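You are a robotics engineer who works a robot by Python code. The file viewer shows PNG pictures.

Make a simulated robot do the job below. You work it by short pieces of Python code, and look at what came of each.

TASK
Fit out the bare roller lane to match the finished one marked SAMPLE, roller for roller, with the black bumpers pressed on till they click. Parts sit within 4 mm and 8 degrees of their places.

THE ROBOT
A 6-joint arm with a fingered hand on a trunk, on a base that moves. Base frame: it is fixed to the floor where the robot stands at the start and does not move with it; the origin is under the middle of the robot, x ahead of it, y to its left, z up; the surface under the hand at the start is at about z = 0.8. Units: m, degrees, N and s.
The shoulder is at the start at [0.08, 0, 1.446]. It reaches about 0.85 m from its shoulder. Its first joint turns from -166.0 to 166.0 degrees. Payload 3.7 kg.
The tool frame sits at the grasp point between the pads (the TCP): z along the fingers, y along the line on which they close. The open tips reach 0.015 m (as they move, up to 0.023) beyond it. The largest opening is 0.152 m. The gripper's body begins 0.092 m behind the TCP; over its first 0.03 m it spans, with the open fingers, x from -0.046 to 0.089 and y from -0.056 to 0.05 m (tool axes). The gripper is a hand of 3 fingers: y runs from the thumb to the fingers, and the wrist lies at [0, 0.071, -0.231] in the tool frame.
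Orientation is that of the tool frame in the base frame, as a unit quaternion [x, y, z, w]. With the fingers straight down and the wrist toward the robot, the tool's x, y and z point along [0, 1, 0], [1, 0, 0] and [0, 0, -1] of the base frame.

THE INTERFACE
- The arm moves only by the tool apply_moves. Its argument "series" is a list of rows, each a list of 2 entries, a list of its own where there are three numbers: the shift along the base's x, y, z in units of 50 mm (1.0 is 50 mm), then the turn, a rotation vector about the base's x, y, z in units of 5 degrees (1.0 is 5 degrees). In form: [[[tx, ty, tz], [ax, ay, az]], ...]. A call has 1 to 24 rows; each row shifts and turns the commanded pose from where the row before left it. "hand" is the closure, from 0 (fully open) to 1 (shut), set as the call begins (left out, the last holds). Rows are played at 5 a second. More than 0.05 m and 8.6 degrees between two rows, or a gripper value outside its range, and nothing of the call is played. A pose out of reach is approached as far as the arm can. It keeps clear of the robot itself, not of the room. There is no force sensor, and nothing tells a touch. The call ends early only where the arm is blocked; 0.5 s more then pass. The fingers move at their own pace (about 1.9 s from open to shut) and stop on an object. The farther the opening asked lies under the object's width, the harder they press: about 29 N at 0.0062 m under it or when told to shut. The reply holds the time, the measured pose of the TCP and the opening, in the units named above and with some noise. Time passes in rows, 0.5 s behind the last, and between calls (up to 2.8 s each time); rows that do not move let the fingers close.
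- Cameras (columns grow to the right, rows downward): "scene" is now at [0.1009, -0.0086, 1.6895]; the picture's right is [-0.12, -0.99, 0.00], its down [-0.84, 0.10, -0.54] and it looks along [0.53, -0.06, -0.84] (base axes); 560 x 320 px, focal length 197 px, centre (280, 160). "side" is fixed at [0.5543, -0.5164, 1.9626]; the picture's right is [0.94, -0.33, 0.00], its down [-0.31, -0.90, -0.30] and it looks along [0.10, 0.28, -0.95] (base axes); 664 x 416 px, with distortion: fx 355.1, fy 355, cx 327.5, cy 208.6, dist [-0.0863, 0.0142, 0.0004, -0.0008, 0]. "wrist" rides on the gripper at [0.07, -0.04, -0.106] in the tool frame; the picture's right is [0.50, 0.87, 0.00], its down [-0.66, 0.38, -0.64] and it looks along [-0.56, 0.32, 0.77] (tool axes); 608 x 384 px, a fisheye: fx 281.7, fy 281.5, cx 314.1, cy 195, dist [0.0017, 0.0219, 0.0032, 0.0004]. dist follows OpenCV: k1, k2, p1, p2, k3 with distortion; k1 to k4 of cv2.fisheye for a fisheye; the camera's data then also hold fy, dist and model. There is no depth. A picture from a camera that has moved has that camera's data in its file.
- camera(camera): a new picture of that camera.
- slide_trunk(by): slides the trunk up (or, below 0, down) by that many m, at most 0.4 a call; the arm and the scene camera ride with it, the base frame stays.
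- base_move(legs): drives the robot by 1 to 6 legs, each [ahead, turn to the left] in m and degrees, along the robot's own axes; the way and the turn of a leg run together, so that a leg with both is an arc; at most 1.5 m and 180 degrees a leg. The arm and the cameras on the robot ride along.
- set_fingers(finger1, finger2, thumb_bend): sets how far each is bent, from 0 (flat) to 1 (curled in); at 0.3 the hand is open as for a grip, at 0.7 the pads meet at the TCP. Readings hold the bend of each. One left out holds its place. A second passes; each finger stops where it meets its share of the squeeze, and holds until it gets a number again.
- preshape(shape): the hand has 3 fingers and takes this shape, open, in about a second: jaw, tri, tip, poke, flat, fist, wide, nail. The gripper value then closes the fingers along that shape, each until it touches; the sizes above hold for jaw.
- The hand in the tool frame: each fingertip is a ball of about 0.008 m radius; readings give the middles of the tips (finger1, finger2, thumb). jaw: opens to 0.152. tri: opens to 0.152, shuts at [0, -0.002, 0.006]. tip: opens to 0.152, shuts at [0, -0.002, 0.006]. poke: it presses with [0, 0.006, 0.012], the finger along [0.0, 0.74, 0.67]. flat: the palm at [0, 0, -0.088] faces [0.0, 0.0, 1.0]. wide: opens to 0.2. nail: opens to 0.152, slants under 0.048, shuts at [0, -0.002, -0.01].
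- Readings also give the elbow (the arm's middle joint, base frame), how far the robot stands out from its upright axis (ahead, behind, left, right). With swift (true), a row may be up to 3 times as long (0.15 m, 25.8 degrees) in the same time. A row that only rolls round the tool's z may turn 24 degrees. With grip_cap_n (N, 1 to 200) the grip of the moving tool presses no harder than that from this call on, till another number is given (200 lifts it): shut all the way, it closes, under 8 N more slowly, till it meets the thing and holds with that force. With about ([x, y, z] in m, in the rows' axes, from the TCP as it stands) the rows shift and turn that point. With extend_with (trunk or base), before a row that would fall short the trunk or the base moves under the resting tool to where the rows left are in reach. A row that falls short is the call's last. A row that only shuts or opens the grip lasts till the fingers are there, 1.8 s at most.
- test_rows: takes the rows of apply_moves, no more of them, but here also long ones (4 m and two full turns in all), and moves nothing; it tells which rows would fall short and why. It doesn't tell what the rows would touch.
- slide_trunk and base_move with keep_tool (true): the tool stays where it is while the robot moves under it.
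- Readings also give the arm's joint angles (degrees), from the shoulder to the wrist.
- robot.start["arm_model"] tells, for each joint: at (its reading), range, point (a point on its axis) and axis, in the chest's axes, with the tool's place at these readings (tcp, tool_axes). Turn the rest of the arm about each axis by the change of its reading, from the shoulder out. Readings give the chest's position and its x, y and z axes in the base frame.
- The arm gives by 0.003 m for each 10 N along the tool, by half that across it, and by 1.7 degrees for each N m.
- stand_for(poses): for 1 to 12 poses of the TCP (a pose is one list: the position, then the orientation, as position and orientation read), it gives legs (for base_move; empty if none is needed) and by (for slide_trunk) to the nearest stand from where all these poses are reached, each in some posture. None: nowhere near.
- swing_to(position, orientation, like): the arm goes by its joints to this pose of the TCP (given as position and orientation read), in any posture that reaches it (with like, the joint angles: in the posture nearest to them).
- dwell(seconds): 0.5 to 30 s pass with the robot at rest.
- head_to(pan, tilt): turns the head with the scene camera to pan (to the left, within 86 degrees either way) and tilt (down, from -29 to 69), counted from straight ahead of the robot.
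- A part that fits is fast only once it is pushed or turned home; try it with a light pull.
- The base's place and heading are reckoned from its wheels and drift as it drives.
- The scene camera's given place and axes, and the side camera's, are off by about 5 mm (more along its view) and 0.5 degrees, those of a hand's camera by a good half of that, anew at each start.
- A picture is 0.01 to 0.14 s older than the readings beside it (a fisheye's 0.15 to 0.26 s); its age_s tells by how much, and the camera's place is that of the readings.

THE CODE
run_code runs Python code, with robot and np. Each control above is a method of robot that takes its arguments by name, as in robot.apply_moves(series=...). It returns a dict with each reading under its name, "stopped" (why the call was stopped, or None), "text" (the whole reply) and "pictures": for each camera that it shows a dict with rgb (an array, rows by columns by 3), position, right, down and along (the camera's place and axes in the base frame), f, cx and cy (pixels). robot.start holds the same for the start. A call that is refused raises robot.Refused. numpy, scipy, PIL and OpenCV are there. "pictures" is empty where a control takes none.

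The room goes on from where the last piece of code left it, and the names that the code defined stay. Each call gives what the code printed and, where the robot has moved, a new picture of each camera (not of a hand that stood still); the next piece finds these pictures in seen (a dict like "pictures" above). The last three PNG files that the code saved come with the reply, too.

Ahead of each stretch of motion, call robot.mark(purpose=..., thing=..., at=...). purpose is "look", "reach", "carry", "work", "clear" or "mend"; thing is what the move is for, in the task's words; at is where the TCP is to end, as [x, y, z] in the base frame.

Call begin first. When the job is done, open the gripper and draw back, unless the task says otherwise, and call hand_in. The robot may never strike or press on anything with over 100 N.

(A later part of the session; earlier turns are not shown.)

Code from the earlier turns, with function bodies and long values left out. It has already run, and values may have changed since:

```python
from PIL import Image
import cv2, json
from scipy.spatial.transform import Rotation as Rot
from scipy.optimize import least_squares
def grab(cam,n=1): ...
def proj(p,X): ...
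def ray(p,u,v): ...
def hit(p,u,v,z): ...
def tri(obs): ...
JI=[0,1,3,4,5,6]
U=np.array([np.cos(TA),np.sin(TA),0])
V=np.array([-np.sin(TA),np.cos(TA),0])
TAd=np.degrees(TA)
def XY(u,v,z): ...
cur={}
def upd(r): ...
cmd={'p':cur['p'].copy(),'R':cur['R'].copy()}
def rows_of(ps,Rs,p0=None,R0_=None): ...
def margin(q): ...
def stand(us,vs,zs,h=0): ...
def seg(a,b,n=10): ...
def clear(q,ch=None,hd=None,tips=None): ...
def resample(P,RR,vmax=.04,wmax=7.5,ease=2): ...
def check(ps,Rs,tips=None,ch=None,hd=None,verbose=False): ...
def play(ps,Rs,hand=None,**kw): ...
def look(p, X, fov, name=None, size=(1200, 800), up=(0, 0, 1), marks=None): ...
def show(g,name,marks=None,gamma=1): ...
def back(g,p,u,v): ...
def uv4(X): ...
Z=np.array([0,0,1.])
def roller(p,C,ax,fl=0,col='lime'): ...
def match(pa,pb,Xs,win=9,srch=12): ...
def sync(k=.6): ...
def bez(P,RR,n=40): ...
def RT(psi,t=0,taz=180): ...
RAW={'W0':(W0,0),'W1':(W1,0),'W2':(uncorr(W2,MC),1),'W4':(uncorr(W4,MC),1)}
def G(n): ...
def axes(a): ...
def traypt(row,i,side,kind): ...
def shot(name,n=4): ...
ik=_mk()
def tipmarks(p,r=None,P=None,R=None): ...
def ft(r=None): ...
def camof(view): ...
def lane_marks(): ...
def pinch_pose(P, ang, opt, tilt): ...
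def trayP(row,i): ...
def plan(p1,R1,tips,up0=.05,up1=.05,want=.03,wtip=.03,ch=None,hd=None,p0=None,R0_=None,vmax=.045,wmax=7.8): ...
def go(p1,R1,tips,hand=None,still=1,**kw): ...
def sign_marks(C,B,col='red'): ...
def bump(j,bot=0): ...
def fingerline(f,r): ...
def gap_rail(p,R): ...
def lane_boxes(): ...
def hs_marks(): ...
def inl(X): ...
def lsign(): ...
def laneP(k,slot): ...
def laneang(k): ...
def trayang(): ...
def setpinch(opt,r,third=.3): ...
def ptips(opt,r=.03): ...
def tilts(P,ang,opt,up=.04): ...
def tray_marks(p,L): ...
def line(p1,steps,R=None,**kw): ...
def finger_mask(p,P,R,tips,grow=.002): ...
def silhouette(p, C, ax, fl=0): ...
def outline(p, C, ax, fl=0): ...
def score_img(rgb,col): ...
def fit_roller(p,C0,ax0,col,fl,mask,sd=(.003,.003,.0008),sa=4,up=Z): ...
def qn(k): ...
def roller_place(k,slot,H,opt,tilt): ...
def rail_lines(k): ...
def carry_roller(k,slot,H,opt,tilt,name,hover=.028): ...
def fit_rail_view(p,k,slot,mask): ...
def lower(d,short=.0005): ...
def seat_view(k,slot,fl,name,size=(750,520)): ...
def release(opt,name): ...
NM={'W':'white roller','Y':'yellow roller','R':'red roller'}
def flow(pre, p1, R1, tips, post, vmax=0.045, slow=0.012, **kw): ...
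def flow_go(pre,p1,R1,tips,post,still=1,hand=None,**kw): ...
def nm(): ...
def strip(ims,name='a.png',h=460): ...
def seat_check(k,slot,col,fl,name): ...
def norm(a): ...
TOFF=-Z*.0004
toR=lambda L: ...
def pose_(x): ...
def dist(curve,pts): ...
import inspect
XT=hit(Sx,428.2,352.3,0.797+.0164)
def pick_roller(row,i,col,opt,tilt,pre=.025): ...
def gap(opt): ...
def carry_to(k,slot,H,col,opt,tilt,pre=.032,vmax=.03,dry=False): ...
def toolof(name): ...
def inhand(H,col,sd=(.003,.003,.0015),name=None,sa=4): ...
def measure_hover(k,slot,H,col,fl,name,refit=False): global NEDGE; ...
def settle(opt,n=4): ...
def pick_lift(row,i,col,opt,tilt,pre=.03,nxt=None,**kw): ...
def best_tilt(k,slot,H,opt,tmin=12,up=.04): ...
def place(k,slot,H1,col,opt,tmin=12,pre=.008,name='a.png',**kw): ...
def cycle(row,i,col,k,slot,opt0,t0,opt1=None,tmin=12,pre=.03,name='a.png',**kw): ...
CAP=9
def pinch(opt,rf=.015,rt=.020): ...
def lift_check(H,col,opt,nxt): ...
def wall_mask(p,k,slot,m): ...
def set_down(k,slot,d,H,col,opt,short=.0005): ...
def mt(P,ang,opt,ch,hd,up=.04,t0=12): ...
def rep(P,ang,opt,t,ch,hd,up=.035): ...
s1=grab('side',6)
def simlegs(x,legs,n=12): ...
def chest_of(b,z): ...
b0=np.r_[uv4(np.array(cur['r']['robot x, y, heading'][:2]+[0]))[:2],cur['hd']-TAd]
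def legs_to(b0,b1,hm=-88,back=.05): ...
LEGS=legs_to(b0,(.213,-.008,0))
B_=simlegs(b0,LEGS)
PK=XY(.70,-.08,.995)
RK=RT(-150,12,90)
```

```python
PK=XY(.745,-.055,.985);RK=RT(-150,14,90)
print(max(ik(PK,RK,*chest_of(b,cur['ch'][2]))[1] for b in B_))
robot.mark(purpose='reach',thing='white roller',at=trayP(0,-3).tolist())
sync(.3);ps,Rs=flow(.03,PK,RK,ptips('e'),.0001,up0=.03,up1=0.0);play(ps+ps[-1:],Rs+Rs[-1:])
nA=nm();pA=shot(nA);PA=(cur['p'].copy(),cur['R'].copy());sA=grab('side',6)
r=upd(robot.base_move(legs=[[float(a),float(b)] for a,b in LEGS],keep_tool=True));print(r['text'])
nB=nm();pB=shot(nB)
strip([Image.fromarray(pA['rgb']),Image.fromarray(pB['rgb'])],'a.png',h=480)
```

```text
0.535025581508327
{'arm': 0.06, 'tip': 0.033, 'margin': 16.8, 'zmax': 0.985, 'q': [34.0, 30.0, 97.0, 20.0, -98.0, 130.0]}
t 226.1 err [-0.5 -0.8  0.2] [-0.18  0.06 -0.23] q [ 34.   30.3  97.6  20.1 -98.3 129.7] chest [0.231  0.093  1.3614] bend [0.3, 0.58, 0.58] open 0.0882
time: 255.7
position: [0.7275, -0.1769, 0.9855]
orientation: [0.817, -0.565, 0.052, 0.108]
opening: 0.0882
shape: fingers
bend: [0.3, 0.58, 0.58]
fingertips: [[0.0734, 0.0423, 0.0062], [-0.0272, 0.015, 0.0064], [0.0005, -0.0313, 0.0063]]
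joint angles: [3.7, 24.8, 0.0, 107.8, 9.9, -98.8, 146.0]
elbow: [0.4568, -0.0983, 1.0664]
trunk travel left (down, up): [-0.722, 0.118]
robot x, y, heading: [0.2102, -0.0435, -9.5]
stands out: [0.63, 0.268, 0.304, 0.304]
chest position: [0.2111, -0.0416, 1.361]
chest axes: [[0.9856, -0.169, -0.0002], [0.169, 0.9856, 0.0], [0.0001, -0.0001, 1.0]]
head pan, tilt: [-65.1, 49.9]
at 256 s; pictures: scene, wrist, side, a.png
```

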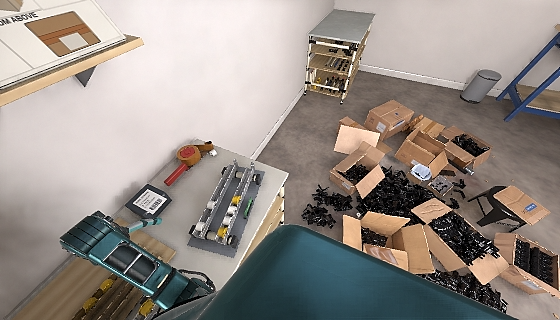

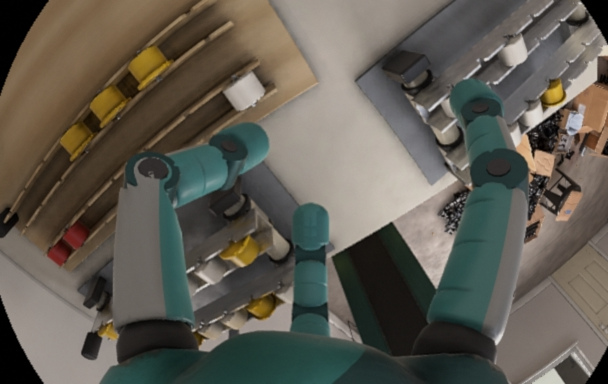

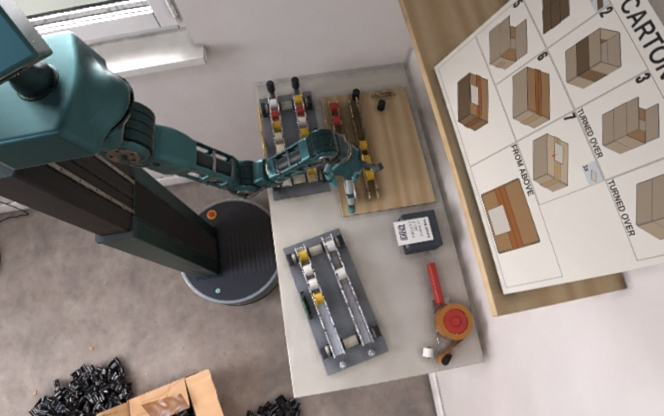

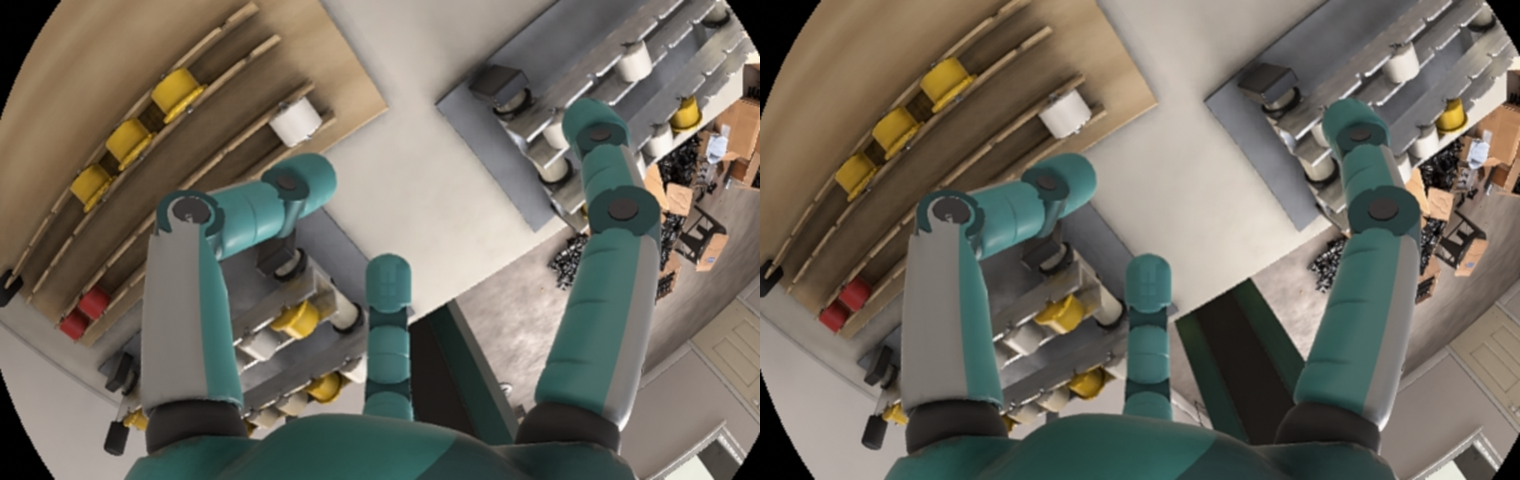

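```python
def handmask(p,name):
    m=np.zeros(p['rgb'].shape[:2],np.uint8);f=p['rgb'].astype(int)
    teal=(f[...,1]-f[...,0]>18)&(f[...,2]-f[...,0]>18);m[teal]=1;m|=finger_mask(p,*toolof(name),cur['r']['fingertips'],.004)
    for poly in([(112,170),(200,170),(205,384),(105,384)],[(440,170),(530,150),(535,384),(400,384)],[(290,230),(332,230),(335,384),(285,384)],[(90,384),(120,325),(500,320),(520,384)]): cv2.fillConvexPoly(m,np.array(poly,np.int32),1)
    return cv2.dilate(m,np.ones((13,13),np.uint8))
def height_guess(p,u,v):
    for z,test in((.88,lambda X:abs(inl(X)[0])<.18 and .025<abs(inl(X)[1])<.066),(.88,lambda X:.54<uv4(X)[0]<.68 and .02<uv4(X)[1]<.39),(.84,lambda X:.755<uv4(X)[0]<.875 and -.06<uv4(X)[1]<.35),(.803,lambda X:.5<uv4(X)[0]<1.08 and -.62<uv4(X)[1]<.48)):
        X=hit(p,u,v,z)
        if ray(p,u,v)[2]<-.2 and test(X): return X
def drift(pA,pB,nA):
    ga,gb=[cv2.cvtColor(p['rgb'],cv2.COLOR_RGB2GRAY) for p in(pA,pB)];gb=np.clip(gb*(ga.mean()/gb.mean()),0,255).astype(np.uint8)
    F=cv2.goodFeaturesToTrack(ga,300,.01,6,mask=(handmask(pA,nA)==0).astype(np.uint8))[:,0]
    Xs=[(f,height_guess(pA,*f)) for f in F];F=np.array([f for f,X in Xs if X is not None],np.float32);Xs=np.array([X for f,X in Xs if X is not None])
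    F2,st,er=cv2.calcOpticalFlowPyrLK(ga,gb,F.reshape(-1,1,2),None,winSize=(13,13),maxLevel=2);F2=F2.reshape(-1,2);k=st.ravel()==1
    c=np.array([.75,-.15,.9])
    def f(x): return np.r_[((proj(pB,Rot.from_rotvec(x[3:]).apply(Xs[k]-c)+c+x[:3])-F2[k])/.3).ravel(),x[2]/.001,x[3:5]/.004]
    r=least_squares(f,np.zeros(6),x_scale=1e-3,loss='cauchy');e=np.abs(r.fun[:-3].reshape(-1,2)*.3).max(1)
    print('n',k.sum(),'inl',(e<.6).sum(),'world->odom shift mm',(r.x[:3]*1e3).round(1),'rot deg',np.degrees(r.x[3:]).round(2));return r.x,c
xD,cD=drift(pA,pB,nA)
for n_ in(nA,nB): P_,R_=toolof(n_);print(P_.round(4),Rot.from_matrix(R_@cmd['R'].T).as_rotvec(degrees=True).round(2))
print(cmd['p'],PA[0],cur['p'])
```

```text
n 206 inl 141 world->odom shift mm [ 6.  -2.4 -0.6] rot deg [-0.15 -0.08 -0.31]
[ 0.7242 -0.1817  0.9846] [-0.22 -0.08 -0.24]
[ 0.7309 -0.1764  0.9842] [ 0.12 -0.28  0.34]
[ 0.7249209  -0.18038761  0.985     ] [ 0.7244 -0.1812  0.9852] [ 0.7275 -0.1769  0.9855]
at 256 s; pictures: none, as the robot has not moved
```

```python
def avgpose(L): return np.mean([l[0] for l in L],0),Rot.from_matrix(np.array([l[1] for l in L])).mean().as_matrix()
LB=[(cur['p'].copy(),cur['R'].copy()),toolof(nB)]
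for i in range(4):
    r=upd(robot.dwell(seconds=.5));LB.append((cur['p'].copy(),cur['R'].copy()));n_=nm();shot(n_,1);LB.append(toolof(n_))
print(np.array([l[0] for l in LB]).round(4))
Bt=avgpose(LB);At=avgpose([PA,toolof(nA),(cmd['p'],cmd['R'])])
def mv(X,Pfrom,Pto): return Pto[0]+(X-Pfrom[0])@Pfrom[1]@Pto[1].T
Xw=np.array([XY(u,v,.86) for u in(.6,.85) for v in(.25,-.1,-.5)])
XA=mv(Xw,At,toolof(nA));XB=Rot.from_rotvec(xD[3:]).apply(XA-cD)+cD+xD[:3];Xo=mv(XB,toolof(nB),Bt);print(((Xo-Xw)*1e3).round(1))
def fitplanar(Xo,Xw):
    f=lambda x:(Rot.from_euler('z',x[2]).apply(Xo)+[x[0],x[1],0]-Xw)[:,:2].ravel();return least_squares(f,np.zeros(3),x_scale=1e-3).x
DR=fitplanar(Xo,Xw);print(DR[:2]*1e3,np.degrees(DR[2]))
```

```text
[[ 0.7275 -0.1769  0.9855]
 [ 0.7309 -0.1764  0.9842]
 [ 0.7273 -0.177   0.9855]
 [ 0.7307 -0.1764  0.9842]
 [ 0.7273 -0.177   0.9855]
 [ 0.7307 -0.1764  0.9842]
 [ 0.7273 -0.177   0.9855]
 [ 0.7307 -0.1764  0.9842]
 [ 0.7273 -0.1769  0.9856]
 [ 0.7307 -0.1764  0.9842]]
[[ 5.7 -2.8 -1.5]
 [ 3.6 -2.4 -0.4]
 [ 1.1 -2.   0.9]
 [ 5.4 -4.3 -1. ]
 [ 3.3 -3.9  0.1]
 [ 0.9 -3.5  1.4]]
[-4.77726616 -1.13125856] 0.349503647442008
at 258 s; pictures: scene, wrist, side
```

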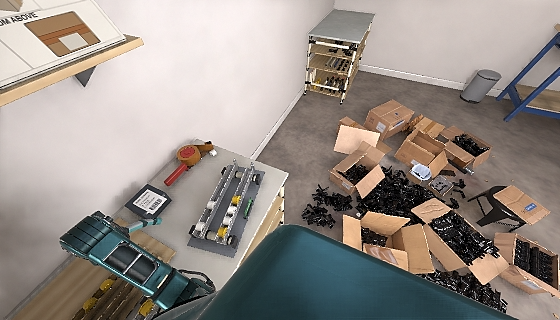

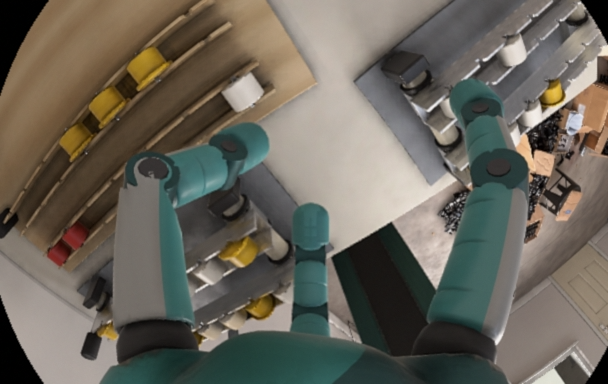

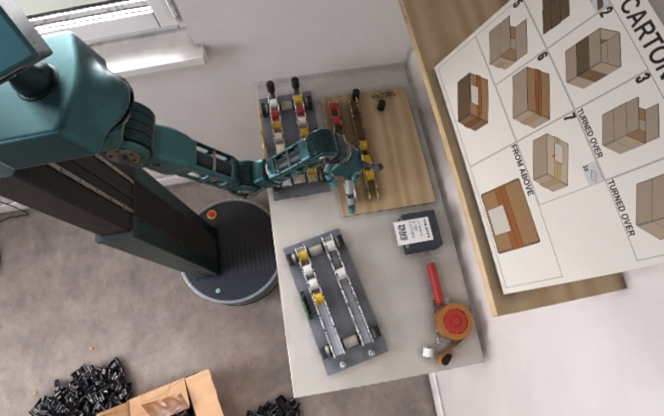

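```python
def RD_(): return Rot.from_euler('z',DR[2]).as_matrix()
def toW(X): return RD_()@np.asarray(X,float)+[DR[0],DR[1],0]
def toO(X): return RD_().T@(np.asarray(X,float)-[DR[0],DR[1],0])
def upd(r):
    cur['p']=toW(r['position']);cur['R']=RD_()@Rot.from_quat(r['orientation']).as_matrix();cur['q']=np.array(r['joint angles'])
    cur['ch']=toW(r['chest position']);cur['hd']=r['robot x, y, heading'][2]+np.degrees(DR[2]);cur['r']=r;return r
def rows_of(ps,Rs,p0=None,R0_=None):
    p=cmd['p'] if p0 is None else p0;R=cmd['R'] if R0_ is None else R0_;out=[];Q=RD_().T
    for a,b in zip(ps,Rs):
        out.append([(Q@(a-p)/0.05).tolist(),(Q@Rot.from_matrix(b@R.T).as_rotvec(degrees=True)/5).tolist()]);p=a;R=b
    return out
def grab(cam,n=1):
    ps=[robot.camera(camera=cam)['pictures'][cam] for i in range(n)]
    p=dict(ps[-1]); p['rgb']=np.clip(np.mean([q['rgb'].astype(float) for q in ps],0)+.5,0,255).astype(np.uint8)
    for k in ('position','right','down','along'): p[k]=np.mean([q[k] for q in ps],0)
    if cam!='side':
        p['position']=toW(p['position'])
        for k in('right','down','along'): p[k]=RD_()@p[k]
    return p
def mark(purpose,thing,at): robot.mark(purpose=purpose,thing=thing,at=toO(at).tolist())
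def reframe(dx):
    # the world as seen lies at model+dx (planar x,y,theta about the origin): take that out of the frame
    global DR
    Q=Rot.from_euler('z',-dx[2]).as_matrix();f=lambda X:Q@(X-[dx[0],dx[1],0])
    t=f(np.array([DR[0],DR[1],0]));DR=np.array([t[0],t[1],DR[2]-dx[2]]);cmd['p']=f(cmd['p']);cmd['R']=Q@cmd['R'];upd(cur['r'])
upd(cur['r']);cmd['p']=toW(Bt[0]);cmd['R']=RD_()@Bt[1];print(uv4(cmd['p']),uv4(cur['ch']),cur['hd']-TAd)
for zs in(1.285,1.295):
    ch=cur['ch']*[1,1,0]+Z*zs;hd=cur['hd']
    print('  a',[(r_,i,rep(trayP(r_,i),trayang(),'a',12,ch,hd)) for r_,i in((0,3),(0,2),(1,0),(1,-1),(1,-2))])
    print('  e',[(r_,i,rep(trayP(r_,i),trayang(),'e',14,ch,hd)) for r_,i in((0,-3),(1,0),(1,-1),(1,-2))])
    print('  place',[(k,j,o,mt(laneP(k,j),laneang(k),o,ch,hd)) for k,j,o in((1,1,'e'),(1,1,'b'),(-1,1,'e'),(-1,2,'b'),(1,2,'b'),(1,3,'b'),(1,6,'b'))])
```

```text
[ 0.7442 -0.048   0.9849] [ 0.2105 -0.0058  1.361 ] 0.5008194651931799
  a [(0, 3, 'd0.576 m35 c43'), (0, 2, 'd0.557 m27 c20'), (1, 0, 'd0.603 m24 c121'), (1, -1, 'd0.602 m21 c128'), (1, -2, 'd0.606 m17 c106')]
  e [(0, -3, 'd0.468 m23 c38'), (1, 0, 'd0.561 m8 c35'), (1, -1, 'd0.547 m14 c27'), (1, -2, 'd0.539 m20 c35')]
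  place [(1, 1, 'e', 20), (1, 1, 'b', 12), (-1, 1, 'e', 12), (-1, 2, 'b', 12), (1, 2, 'b', 12), (1, 3, 'b', 12), (1, 6, 'b', 12)]
  a [(0, 3, 'd0.580 m36 c54'), (0, 2, 'd0.561 m29 c29'), (1, 0, 'd0.607 m14 c148'), (1, -1, 'd0.605 m20 c130'), (1, -2, 'x')]
  e [(0, -3, 'd0.472 m25 c41'), (1, 0, 'd0.565 m8 c44'), (1, -1, 'd0.551 m14 c35'), (1, -2, 'd0.543 m20 c42')]
  place [(1, 1, 'e', 20), (1, 1, 'b', 12), (-1, 1, 'e', 12), (-1, 2, 'b', 12), (1, 2, 'b', 12), (1, 3, 'b', 12), (1, 6, 'b', 12)]
at 258 s; pictures: none, as the robot has not moved
```

```python
def trunk(by,keep=False):
    p0=cmd['p'].copy();c0=cur['ch'].copy();r=upd(robot.slide_trunk(by=float(by),keep_tool=keep))
    if r['stopped']: print(r['text'])
    cmd['p']=.5*(cur['p']+p0+(0 if keep else Z*(cur['ch'][2]-c0[2])));print('t',r['time'],uv4(cur['p']),uv4(cmd['p']),cur['ch'],cur['q'][JI]);return r
def tray_lines(row):
    u,v,z,a,pi,g,w,dp,pl,h=G('tr');A,N=axes(a);c=XY(u,v,z)+N*g*row
    return [(seg(c+A*(i*pi+.006)+N*s*x,c+A*min((i+1)*pi-.006,h)+N*s*x,5),'red') for s in(1,-1) for x in(w/2-.0015,w/2+.0015) for i in range(-3,4)]
def tray_view(row,i,col):
    name=nm();p=shot(name);P=toolof(name);fl=-1 if col=='Y' else 0;A,N=axes(G('tr')[3]);C0=traypt(row,i,0,'pin');m=finger_mask(p,*P,cur['r']['fingertips'])
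    sg=np.sign((p['position']-C0)@N);X_=np.array([C0+A*s+N*sg*n+Z*(z+.0063) for s in np.linspace(-.03,.03,7) for n,z in((.0120,.001),(.0167,.001),(.0167,-.03),(.0137,-.03))])
    cv2.fillConvexPoly(m,cv2.convexHull(np.round(proj(p,X_)).astype(np.int32)),1);C=C0
    for it in range(2): C,a,e=fit_roller(p,C,N,col,fl,m,sd=(.003,.003,.0002),sa=.3)
    off=(C-C0)+(cmd['p']-P[0]);off[2]=0
    print('roller seen at: along %.1f across %.1f; picture pose-cmd'%(off@A*1e3,off@N*1e3),((P[0]-cmd['p'])*1e3).round(1),'n',len(e))
    return off,show(look(p,C,.12,None,(700,560),up=Z),None,roller(p,C,N,fl)+tray_lines(row),.8)
pG,RG_=pinch_pose(trayP(0,-3),trayang(),'e',18);pG=pG+TOFF
mark('reach','white roller',pG)
trunk(1.295-cur['ch'][2])
ps,Rs=resample(*bez([cmd['p'],pG+Z*.045,pG+Z*.022],[cmd['R'],RG_,RG_]),vmax=.018,wmax=5);check(ps,Rs,ptips('e'));play(ps+ps[-1:],Rs+Rs[-1:])
off,im=tray_view(0,-3,'W');im.save('a.png')
```

```text
t 259.1 [ 0.7442 -0.0481  0.9203] [ 0.7442 -0.0481  0.9199] [ 0.20777681 -0.04213545  1.2957    ] [  3.7  24.9 107.8   9.9 -98.9 146.1]
rows 6 margin 17.0 dmax 0.463 jump 3 {'upper': (0.034, 'ssign'), 'fore': (0.044, 'ssign'), 'wrist': (0.071, 'sample'), 'cam': (0.09, 'printer'), 'tips': (0.004, 'tray')} end q [ -0.  26.  95.   3. -87. 146.]
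t 260.7 err [-1.6  0.2 -1.1] [0.11 0.14 0.04] q [ -0.3  26.1  94.8   3.5 -87.1 146.4] chest [ 0.20777559 -0.04193546  1.2957    ] bend [0.3, 0.58, 0.58] open 0.0882
roller fit: shift (axial, along, up) mm [-0.4 -1.6 -0. ] axis deg [-0.  0.] n 52 rms px 0.33
roller fit: shift (axial, along, up) mm [-0.  0. -0.] axis deg [-0.  0.] n 52 rms px 0.34
roller seen at: along 2.8 across -1.3; picture pose-cmd [ 0.6 -1.4 -1. ] n 52
at 261 s; pictures: scene, wrist, side, a.png
```

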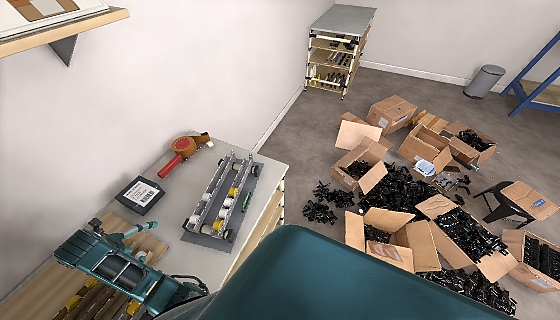

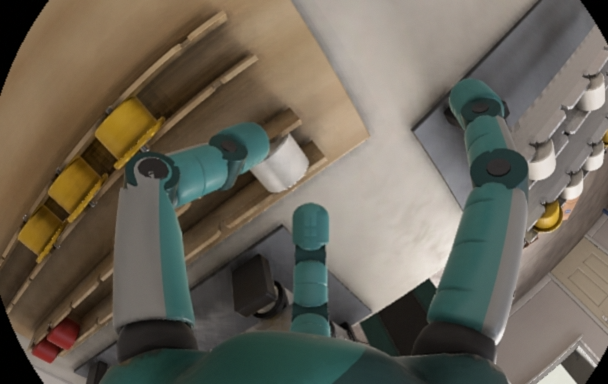

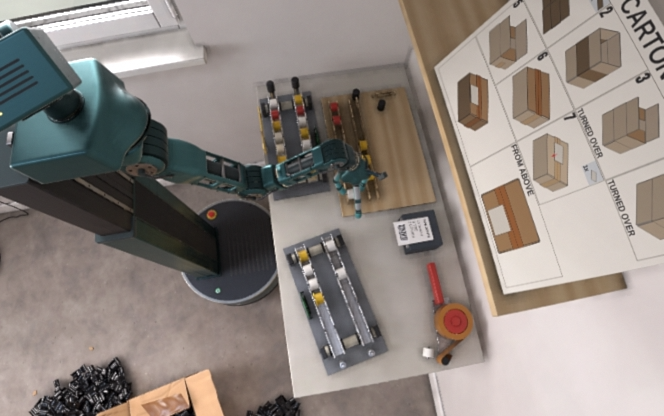

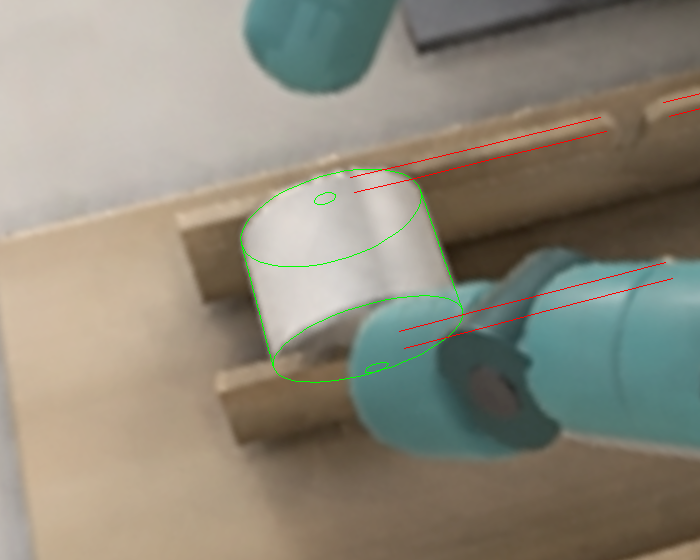

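```python
def sync2(k=.55):
    P=toolof(list(RAW)[-1]);e=(cur['p']+P[0])/2-cmd['p'];w=(Rot.from_matrix(cur['R']@cmd['R'].T).as_rotvec()+Rot.from_matrix(P[1]@cmd['R'].T).as_rotvec())/2
    assert np.linalg.norm(e)<.006
    cmd['p']=cmd['p']+k*e;cmd['R']=Rot.from_rotvec(k*w).as_matrix()@cmd['R'];return k*e
e=sync2();off2=(off+e)*[1,1,0];print(off2*1e3)
def grip_at(pG,RG_,C,ax,col,opt,nxt):
    p0=cmd['p'].copy();h=(p0-pG)*[0,0,1]
    play([pG+h*s for s in(.9,.6,.3,.1,0)],[RG_]*5,grip_cap_n=CAP)
    pinch(opt);g=settle(opt);H=(RG_.T@(C-pG),RG_.T@ax)
    if not 36.5<g<40.6:
        p=shot(nm());print('GAP ODD');return H,show(look(p,C,.10,None,(700,620),up=Z),None,roller(p,C,ax,-(col=='Y'))+tipmarks(p),.8),False
    return lift_check(H,col,opt,toO(nxt))
Nt=axes(G('tr')[3])[1]
H1,im,good=grip_at(pG+off2,RG_,traypt(0,-3,0,'pin')+TOFF+off2,Nt,'W','e',laneP(1,1));im.save('b.png');print(H1,good)
TOFF=TOFF+off2*.7
```

```text
[-1.05085898  2.69156083 -0.        ]
t 262.0 err [-1.2 -0.3 -0.7] [0.11 0.14 0.04] q [ -0.7  24.7  92.4   3.3 -83.3 146.5] chest [ 0.2077762  -0.04203545  1.2957    ] bend [0.3, 0.58, 0.58] open 0.0882
t 263.3 r [84.7 22.4 22.4] z [6.2 8.1 6.9] bend [0.3, 0.62, 0.63] stopped None
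tip gap 38.4
t 263.8 r [84.7 22.4 22.2] z [6.2 8.1 6. ] bend [0.3, 0.62, 0.63] stopped None
gap 38.5
t 265.3 err [0.1 0.3 0.5] [0.11 0.14 0.04] q [ -0.7  26.3  95.7   3.3 -88.2 146.8] chest [ 0.2077762  -0.04203545  1.2957    ] bend [0.3, 0.62, 0.63] open 0.081
t 265.3 r [84.7 23.4 22.2] z [6.2 7.5 6. ] bend [0.3, 0.62, 0.63] stopped None
roller fit: shift (axial, along, up) mm [-1.   0.7 -0.2] axis deg [-0.3  0.9] n 50 rms px 0.21
roller fit: shift (axial, along, up) mm [-0.1 -0.  -0.1] axis deg [0.  0.5] n 50 rms px 0.2
n 50 gap 39.8 contact 14.1 mm from the axle, axis off by 1.4 deg
(array([-0.01378469, -0.00671716,  0.02020829]), array([ 0.5017286 , -0.86467368, -0.02465453])) True
at 265 s; pictures: scene, wrist, side, b.png
```

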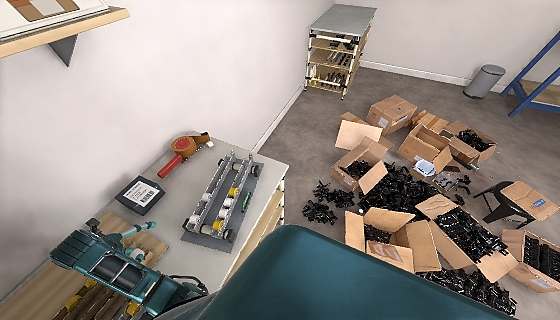

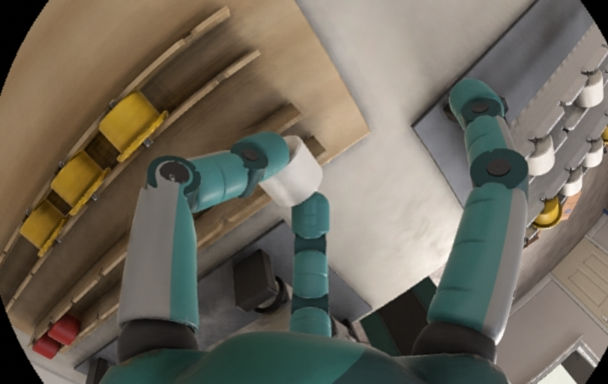

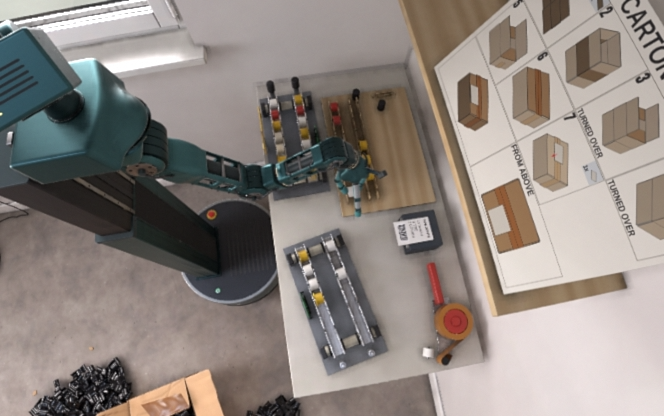

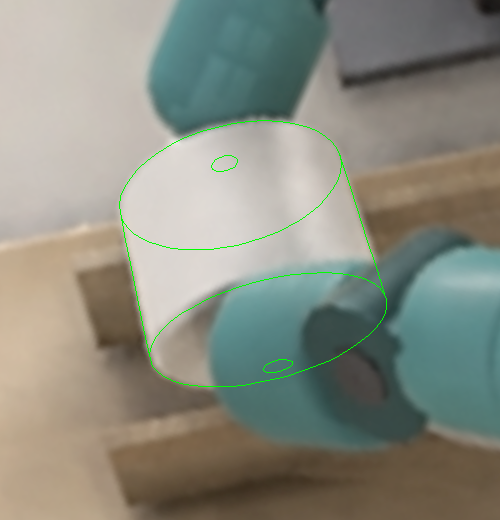

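```python
t=best_tilt(1,1,H1,'e',18);print(t)
d,H2,im1=carry_to(1,1,H1,'W','e',t,pre=.008);im1.save('a.png');print(NEDGE,gap('e'))
```

```text
21
{'arm': 0.033, 'tip': 0.025, 'margin': 17.3, 'zmax': 0.972, 'q': [50.0, 59.0, 44.0, 29.0, -87.0, 86.0]}
t 270.1 err [-0.6  0.1  0.3] [-0.23  0.28  0.17] q [ 49.3  58.4  41.7  28.4 -84.6  84.8] chest [ 0.20777742 -0.04223545  1.2957    ] bend [0.3, 0.64, 0.63] open 0.0818
t 270.1 r [84.7 19.6 21.6] z [6.2 7.4 6.1] bend [0.3, 0.64, 0.63] stopped None
roller fit: shift (axial, along, up) mm [ 0.  -1.1  0.1] axis deg [ 0.1 -0. ] n 3 rms px 0.3
rail in view: dn -0.8 (score 81) ds 0.4 (score 64) n 114
to go: along 1.1 across -1.4 down 28.1; axis yaw -0.0 tilt -0.0
3 35.56318320960597
at 270 s; pictures: scene, wrist, side, a.png
```

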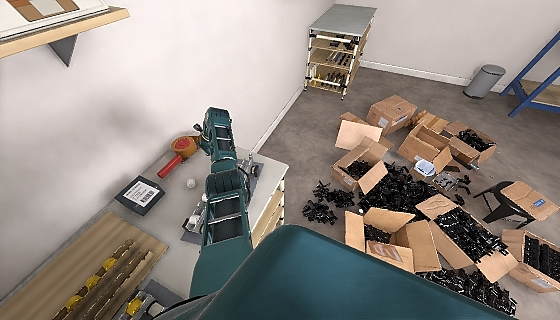

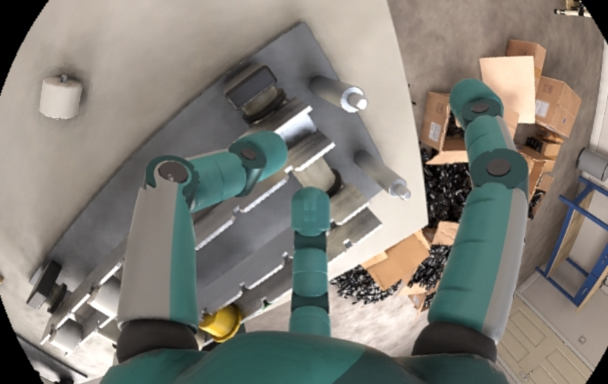

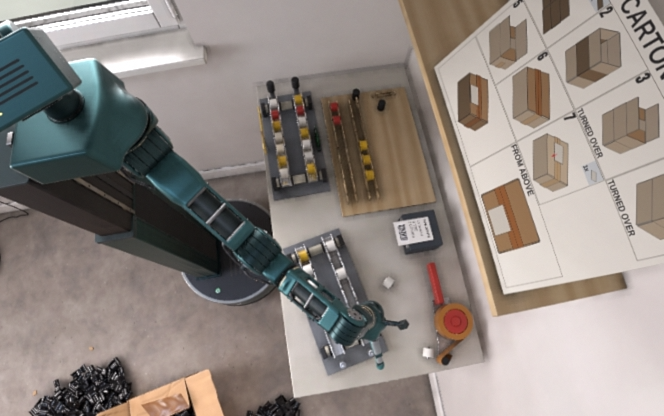

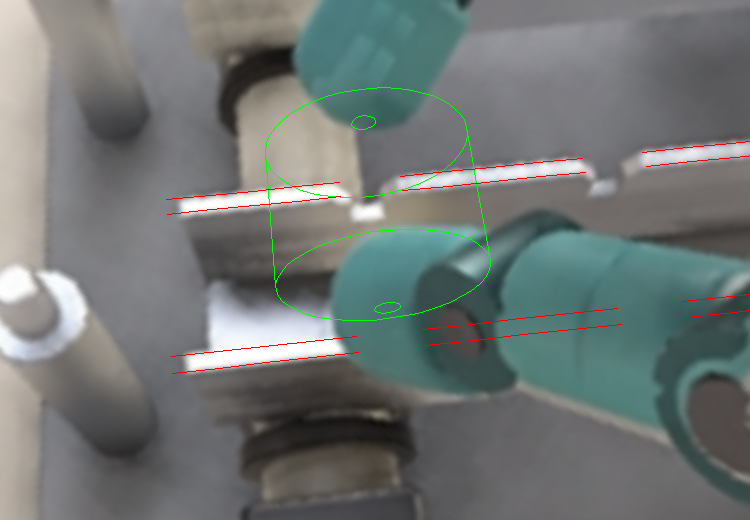

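```python
nS=nm();p=shot(nS);s1=grab('side',6);Sx=dict(camof('S'));Sx['rgb']=s1['rgb']
X1=hit(Sx,388,282.5,.8134);X2=hit(p,60.5,97,.8134);print(uv4(X1),uv4(X2),uv4(tri([(Sx,388,282.5),(p,60.5,97)])[0]))
g1=look(p,X2,.08,None,(600,600),up=Z);g2=look(Sx,X1,.12,None,(600,600),up=U)
strip([show(g1,None,None,1),show(g2,None,None,1)],'a.png',h=600);print(G('ln'),G('ld'),G('bp'))
```

```text
[ 0.8402 -0.3407  0.8134] [ 0.8377 -0.3357  0.8134] [ 0.8372 -0.3415  0.8239]
[ 0.65646426 -0.34651509  0.83474198  0.19588653] [0.15071396 0.04556885 0.02140592 0.09923407 0.19909996 0.22233847
 0.03473519 0.19952314 0.04468838] [0.87135059 0.36320889 0.9562429  0.30182452 0.844496   0.03738691]
at 270 s; pictures: a.png
```

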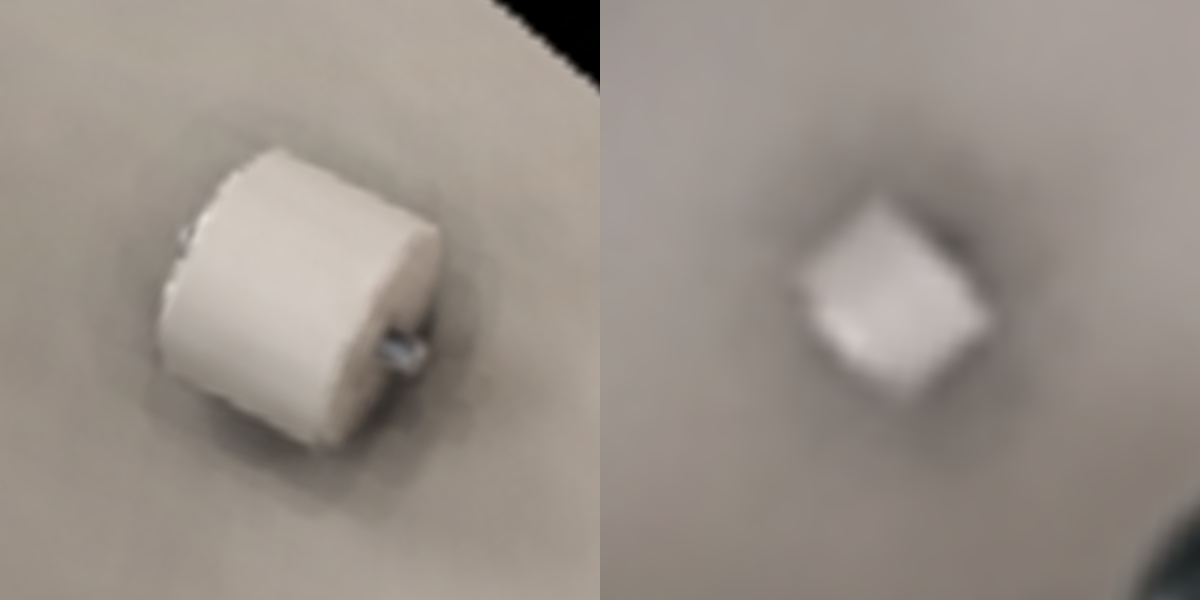

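```python
def dirT(a): a=np.radians(a);return U*np.cos(a)+V*np.sin(a)
def fit_free(p,C,a,m=None,sdz=.002,col='W'):
    m=np.zeros(p['rgb'].shape[:2],np.uint8) if m is None else m
    for it in range(3):
        C,a,e=fit_roller(p,C,a,col,0,m,sd=(.004,.004,sdz),sa=5);a=a*[1,1,0];a/=np.linalg.norm(a)
    return C,a,len(e)
pa=hit(p,*back(g1,p,183,238),.8134);pb=hit(p,*back(g1,p,422,354),.8134);print(uv4(pa),uv4(pb),np.linalg.norm(pa-pb),np.degrees(np.arctan2((pb-pa)@V,(pb-pa)@U)))
ax=(pb-pa)/np.linalg.norm(pb-pa);CS,aS,n=fit_free(p,(pa+pb)/2,ax);print(uv4(CS),np.degrees(np.arctan2(aS@V,aS@U)))
strip([show(g1,None,roller(p,CS,aS,0),1),show(g2,None,roller(Sx,CS,aS,0),1)],'a.png',h=600)
angS=np.degrees(np.arctan2(aS@V,aS@U))
for o in 'efab':
    for an in(angS,angS+180): print(o,round(an),tilts(CS+Z*.0105,an,o))
```

```text
[ 0.825  -0.3221  0.8134] [ 0.8509 -0.348   0.8134] 0.036613904964084294 -45.00005524391013
roller fit: shift (axial, along, up) mm [-2.3  0.5 -0.1] axis deg [ -4.5 -10.3] n 83 rms px 1.0
roller fit: shift (axial, along, up) mm [0.  0.1 0.1] axis deg [ -0.3 -10.1] n 82 rms px 0.97
roller fit: shift (axial, along, up) mm [0.  0.1 0.1] axis deg [ -0.1 -10.1] n 82 rms px 0.97
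[ 0.836  -0.3338  0.8135] -40.06046467301043
e -40 []
e 140 []
f -40 []
f 140 []
a -40 []
a 140 []
b -40 []
b 140 []
at 270 s; pictures: a.png
```

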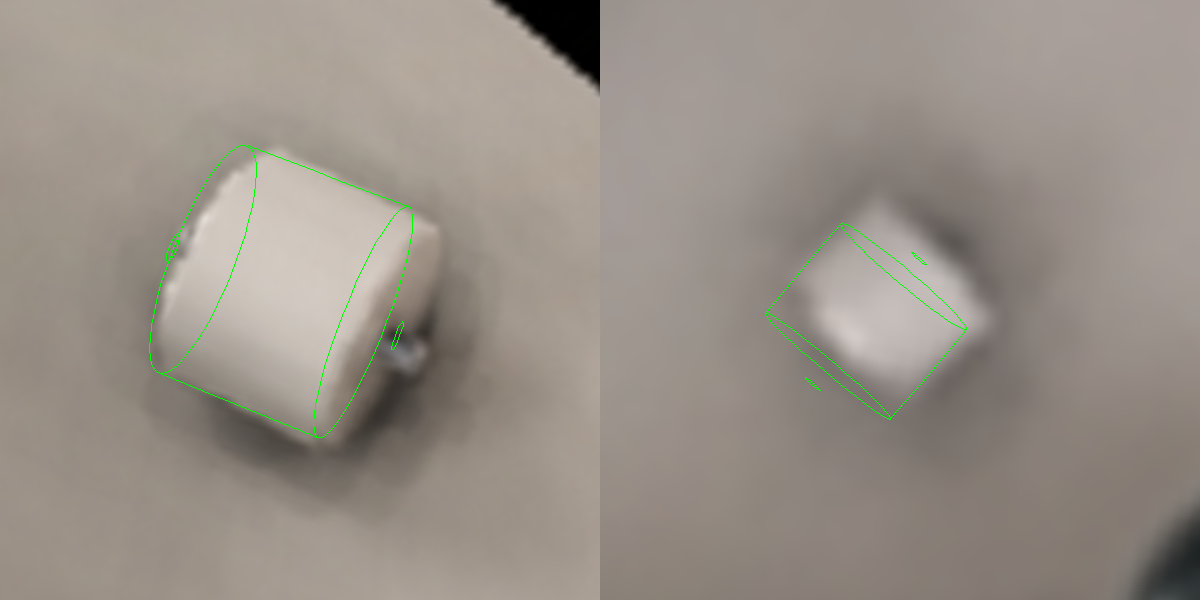

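```python
STRAY=[(XY(.838,-.335,.8134),-45),(XT,90)]
CAP=8;TOFF[2]=-.0015
def approach(row,i,col,opt,tilt,pre=.03,**kw):
    pG,RG_=pinch_pose(trayP(row,i),trayang(),opt,tilt);pG=pG+TOFF
    mark('reach',NM[col],pG)
    ps,Rs=flow(pre,pG+Z*(.026 if col=='Y' else .022),RG_,ptips(opt),.008,**{**dict(up0=.03,up1=.03),**kw});play(ps+ps[-1:],Rs+Rs[-1:],grip_cap_n=CAP)
    off,im=tray_view(row,i,col);e=sync2(.4);off=(off+e-TOFF)*[1,1,0];print('correction',(off*1e3).round(1),'z sync',round(e[2]*1e3,1))
    return pG+off,RG_,traypt(row,i,0,'pin')+TOFF*[1,1,0]+off,im
def hang(H1,col,opt,t=1.5):
    T0=np.array(cur['r']['fingertips']);upd(robot.dwell(seconds=t));H,n,im=inhand(H1,col);dT=np.abs(np.array(cur['r']['fingertips'])-T0).max()
    dC=np.linalg.norm(H[0]-H1[0]);da=np.degrees(np.arccos(min(1,H[1]@H1[1])));print('hang: tips %.1f mm, roller %.2f mm %.1f deg'%(dT*1e3,dC*1e3,da),H[0].round(4));return H,(dT<.0003 and dC<.00035 and da<1.2)
mark('reach','yellow roller',trayP(1,-2));setpinch('e',.030);sync(.3)
pG,RG_,C,im0=approach(1,-2,'Y','e',14,pre=.008)
H1,im,good=grip_at(pG,RG_,C,Nt,'Y','e',laneP(-1,1));strip([im0,im],'a.png',h=520);print(H1,good)
if good: H1,good=hang(H1,'Y','e');print(good)
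```

```text
t 271.4 r [84.7 30.2 31.2] z [6.2 5.7 5.6] bend [0.3, 0.58, 0.58] stopped None
{'arm': 0.045, 'tip': 0.03, 'margin': 20.1, 'zmax': 0.948, 'q': [-5.0, 40.0, 73.0, 4.0, -78.0, 152.0]}
t 275.2 err [0.4 1.2 1.1] [0.1  0.22 0.11] q [ -5.2  39.5  71.2   4.1 -76.3 151.7] chest [ 0.2077762  -0.04203545  1.2957    ] bend [0.3, 0.58, 0.58] open 0.0884
roller fit: shift (axial, along, up) mm [-1.5 -2.8 -0. ] axis deg [-0.1  0. ] n 51 rms px 0.45
roller fit: shift (axial, along, up) mm [-0. -0. -0.] axis deg [-0.1  0. ] n 51 rms px 0.45
roller seen at: along 2.4 across -3.0; picture pose-cmd [1.5 0.1 1.5] n 51
correction [-1.4  1.3  0. ] z sync 0.5
t 276.7 err [-0.5  0.7 -1.5] [0.1  0.22 0.11] q [ -5.3  38.2  67.8   4.2 -71.5 151.4] chest [ 0.2077762  -0.04203545  1.2957    ] bend [0.3, 0.58, 0.58] open 0.0884
t 277.9 r [84.7 26.  20.6] z [6.2 7.9 6.1] bend [0.3, 0.6, 0.63] stopped None
tip gap 40.5
t 279.9 r [84.7 24.5 22.3] z [6.2 7.9 6.7] bend [0.3, 0.61, 0.64] stopped None
gap 40.4
t 281.5 err [-0.3  0.2 -1.1] [ 0.03  0.08 -0.28] q [ -5.3  39.3  72.2   3.8 -77.  152.3] chest [ 0.2077762  -0.04203545  1.2957    ] bend [0.3, 0.62, 0.63] open 0.0815
t 281.5 r [84.7 22.9 20.9] z [6.2 8.2 5.6] bend [0.3, 0.62, 0.63] stopped None
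roller fit: shift (axial, along, up) mm [-0.   1.4  1.1] axis deg [-0.3  2.8] n 51 rms px 0.55
roller fit: shift (axial, along, up) mm [0.1 0.  0.4] axis deg [-0.1  0.3] n 50 rms px 0.5
n 50 gap 38.1 contact 10.7 mm from the axle, axis off by 3.2 deg
(array([-0.01100809, -0.00643681,  0.01743409]), array([ 0.50536266, -0.86115268, -0.05499682])) True
roller fit: shift (axial, along, up) mm [ 0.  0. -0.] axis deg [-0.1  0.6] n 50 rms px 0.54
roller fit: shift (axial, along, up) mm [-0.   0.  -0.1] axis deg [ 0.1 -0. ] n 49 rms px 0.53
hang: tips 0.0 mm, roller 0.13 mm 0.6 deg [-0.011  -0.0064  0.0176]
True
at 283 s; pictures: scene, wrist, side, a.png
```

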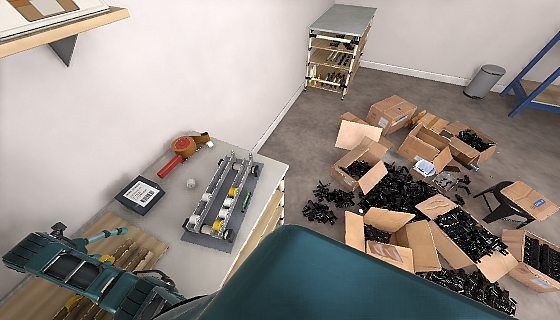

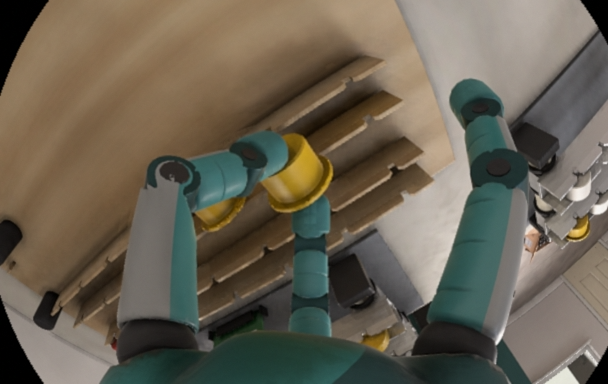

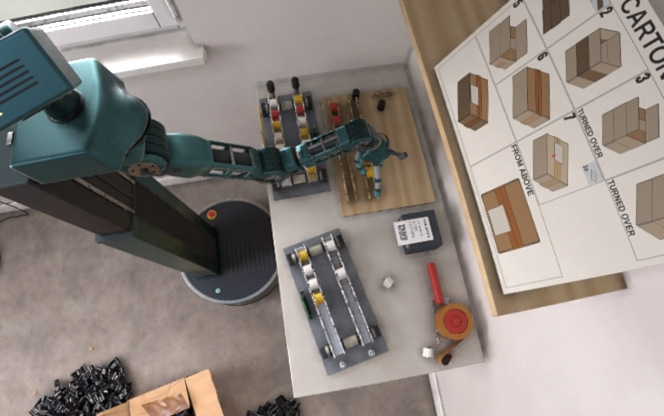

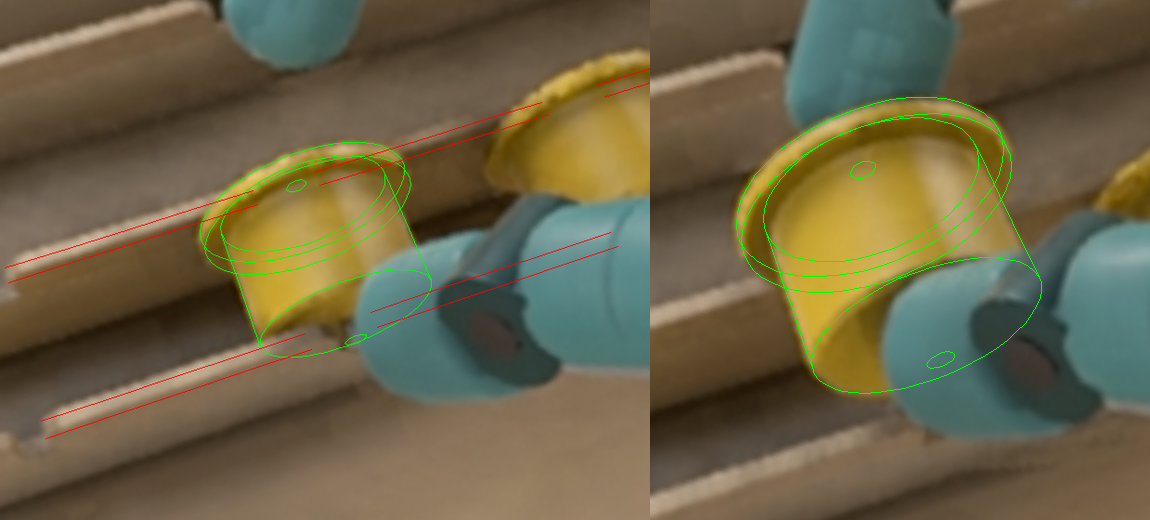

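```python
def carry_to(k,slot,H,col,opt,tilt,pre=.032,vmax=.028,dry=False,**kw):
    fl=-1 if col=='Y' else 0
    pF,RF=roller_place(k,slot,H,opt,tilt);pH=pF+Z*(.033 if fl else .028)
    if fl: assert (RF@H[1])@axes(G(qn(k))[3])[1]*fl*k>0,'flange the wrong way'
    ps,Rs=flow(pre,pH,RF,ptips(opt,.022)+[H[0]+np.array([0,0,.011])],.012,**{**dict(up0=.03,up1=.03,vmax=vmax,wtip=.035),**kw})
    if dry:
        for P_,R_ in zip(ps,Rs): print(uv4(P_+R_@H[0]),'tilt %.0f axis %.0f'%(np.degrees(np.arccos(-R_[2,2])),np.degrees((R_@H[1])[2])),ik(P_,R_,cur['ch'],cur['hd'])[0][JI].round())
        return
    mark('carry',NM[col],pF)
    play_smooth(ps+ps[-1:],Rs+Rs[-1:]);ft()
    return measure_hover(k,slot,H,col,fl,nm())
def play_smooth(ps,Rs,**kw):
    # a path longer than one call is retimed so that the hand eases to rest where the calls join
    if len(ps)<=24: return play(ps,Rs,**kw)
    from scipy.spatial.transform import Slerp
    P=np.array([cmd['p']]+list(ps));RR=Rot.from_matrix(np.array([cmd['R']]+list(Rs)));n=len(ps);k=int(np.ceil(n/21));L=n/k
    for j in range(k):
        m=min(24,int(np.ceil(L))+2);w=np.ones(m)
        if j>0: w[:2]=[.35,.75]
        if j<k-1: w[-2:]=[.75,.35]
        t=np.clip(j*L+np.cumsum(w)/w.sum()*L,0,n);r=play(list(np.stack([np.interp(t,np.arange(n+1),P[:,i]) for i in range(3)],-1)),list(Slerp(np.arange(n+1),RR)(t).as_matrix()),**kw)
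        if r['stopped']: break
    return r
def place(k,slot,H1,col,opt,tmin=12,pre=.008,name='a.png',short=.001,**kw):
    t=best_tilt(k,slot,H1,opt,tmin);print('tilt',t);g0=gap(opt)
    d,H2,im1=carry_to(k,slot,H1,col,opt,t,pre=pre,**kw);globals().update(d=d,H2=H2)
    if abs(gap(opt)-g0)>1.5 or np.hypot(d[0],d[1])>.004 or NEDGE<15: im1.save(name);print('HALT at hover');return False
    ok_,im2=set_down(k,slot,d,H2,col,opt,short);strip([im1,im2],name,h=520);return ok_
place(-1,1,H1,'Y','e',14)
```

```text
tilt 14
{'arm': 0.044, 'tip': 0.031, 'margin': 8.9, 'zmax': 0.976, 'q': [58.0, 56.0, 50.0, 31.0, -100.0, 85.0]}
t 286.4 err [-1.1  0.6 -3. ] [ 0.01 -0.15 -0.43] q [  29.5   49.3   70.5   21.4 -103.4  121.2] chest [ 0.20767803 -0.04233606  1.2957    ] bend [0.3, 0.62, 0.63] open 0.0815
t 289.8 err [-0.7  0.1 -2.1] [ 0.15  0.11 -0.07] q [ 58.1  56.   48.3  31.2 -98.4  83.9] chest [ 0.20767742 -0.04223606  1.2957    ] bend [0.3, 0.62, 0.63] open 0.0815
t 289.8 r [84.7 22.9 20.9] z [6.2 8.2 5.6] bend [0.3, 0.62, 0.63] stopped None
roller fit: shift (axial, along, up) mm [-0.1  0.1 -0.5] axis deg [-0.2 -0.2] n 52 rms px 0.3
rail in view: dn -1.1 (score 70) ds 3.2 (score 51) n 79
to go: along 3.3 across -1.5 down 32.0; axis yaw -0.1 tilt 0.1
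t 291.3 err [ 0.1 -0.8  5.3] [-0.03 -0.1  -0.03] q [ 58.1  54.4  45.8  31.2 -94.9  81.6] chest [ 0.20636464 -0.04014403  1.2953    ] bend [0.3, 0.62, 0.62] open 0.0814
t 291.3 r [84.7 22.9 21.3] z [6.2 8.2 5. ] bend [0.3, 0.62, 0.62] stopped None
roller fit: shift (axial, along, up) mm [-0.9  2.3  0.4] axis deg [-0.7 -0.8] n 42 rms px 0.31
t 292.6 r [84.7 30.1 32.4] z [6.2 7.1 6.6] bend [0.3, 0.58, 0.58] stopped None
at 293 s; pictures: scene, wrist, side, a.png
```

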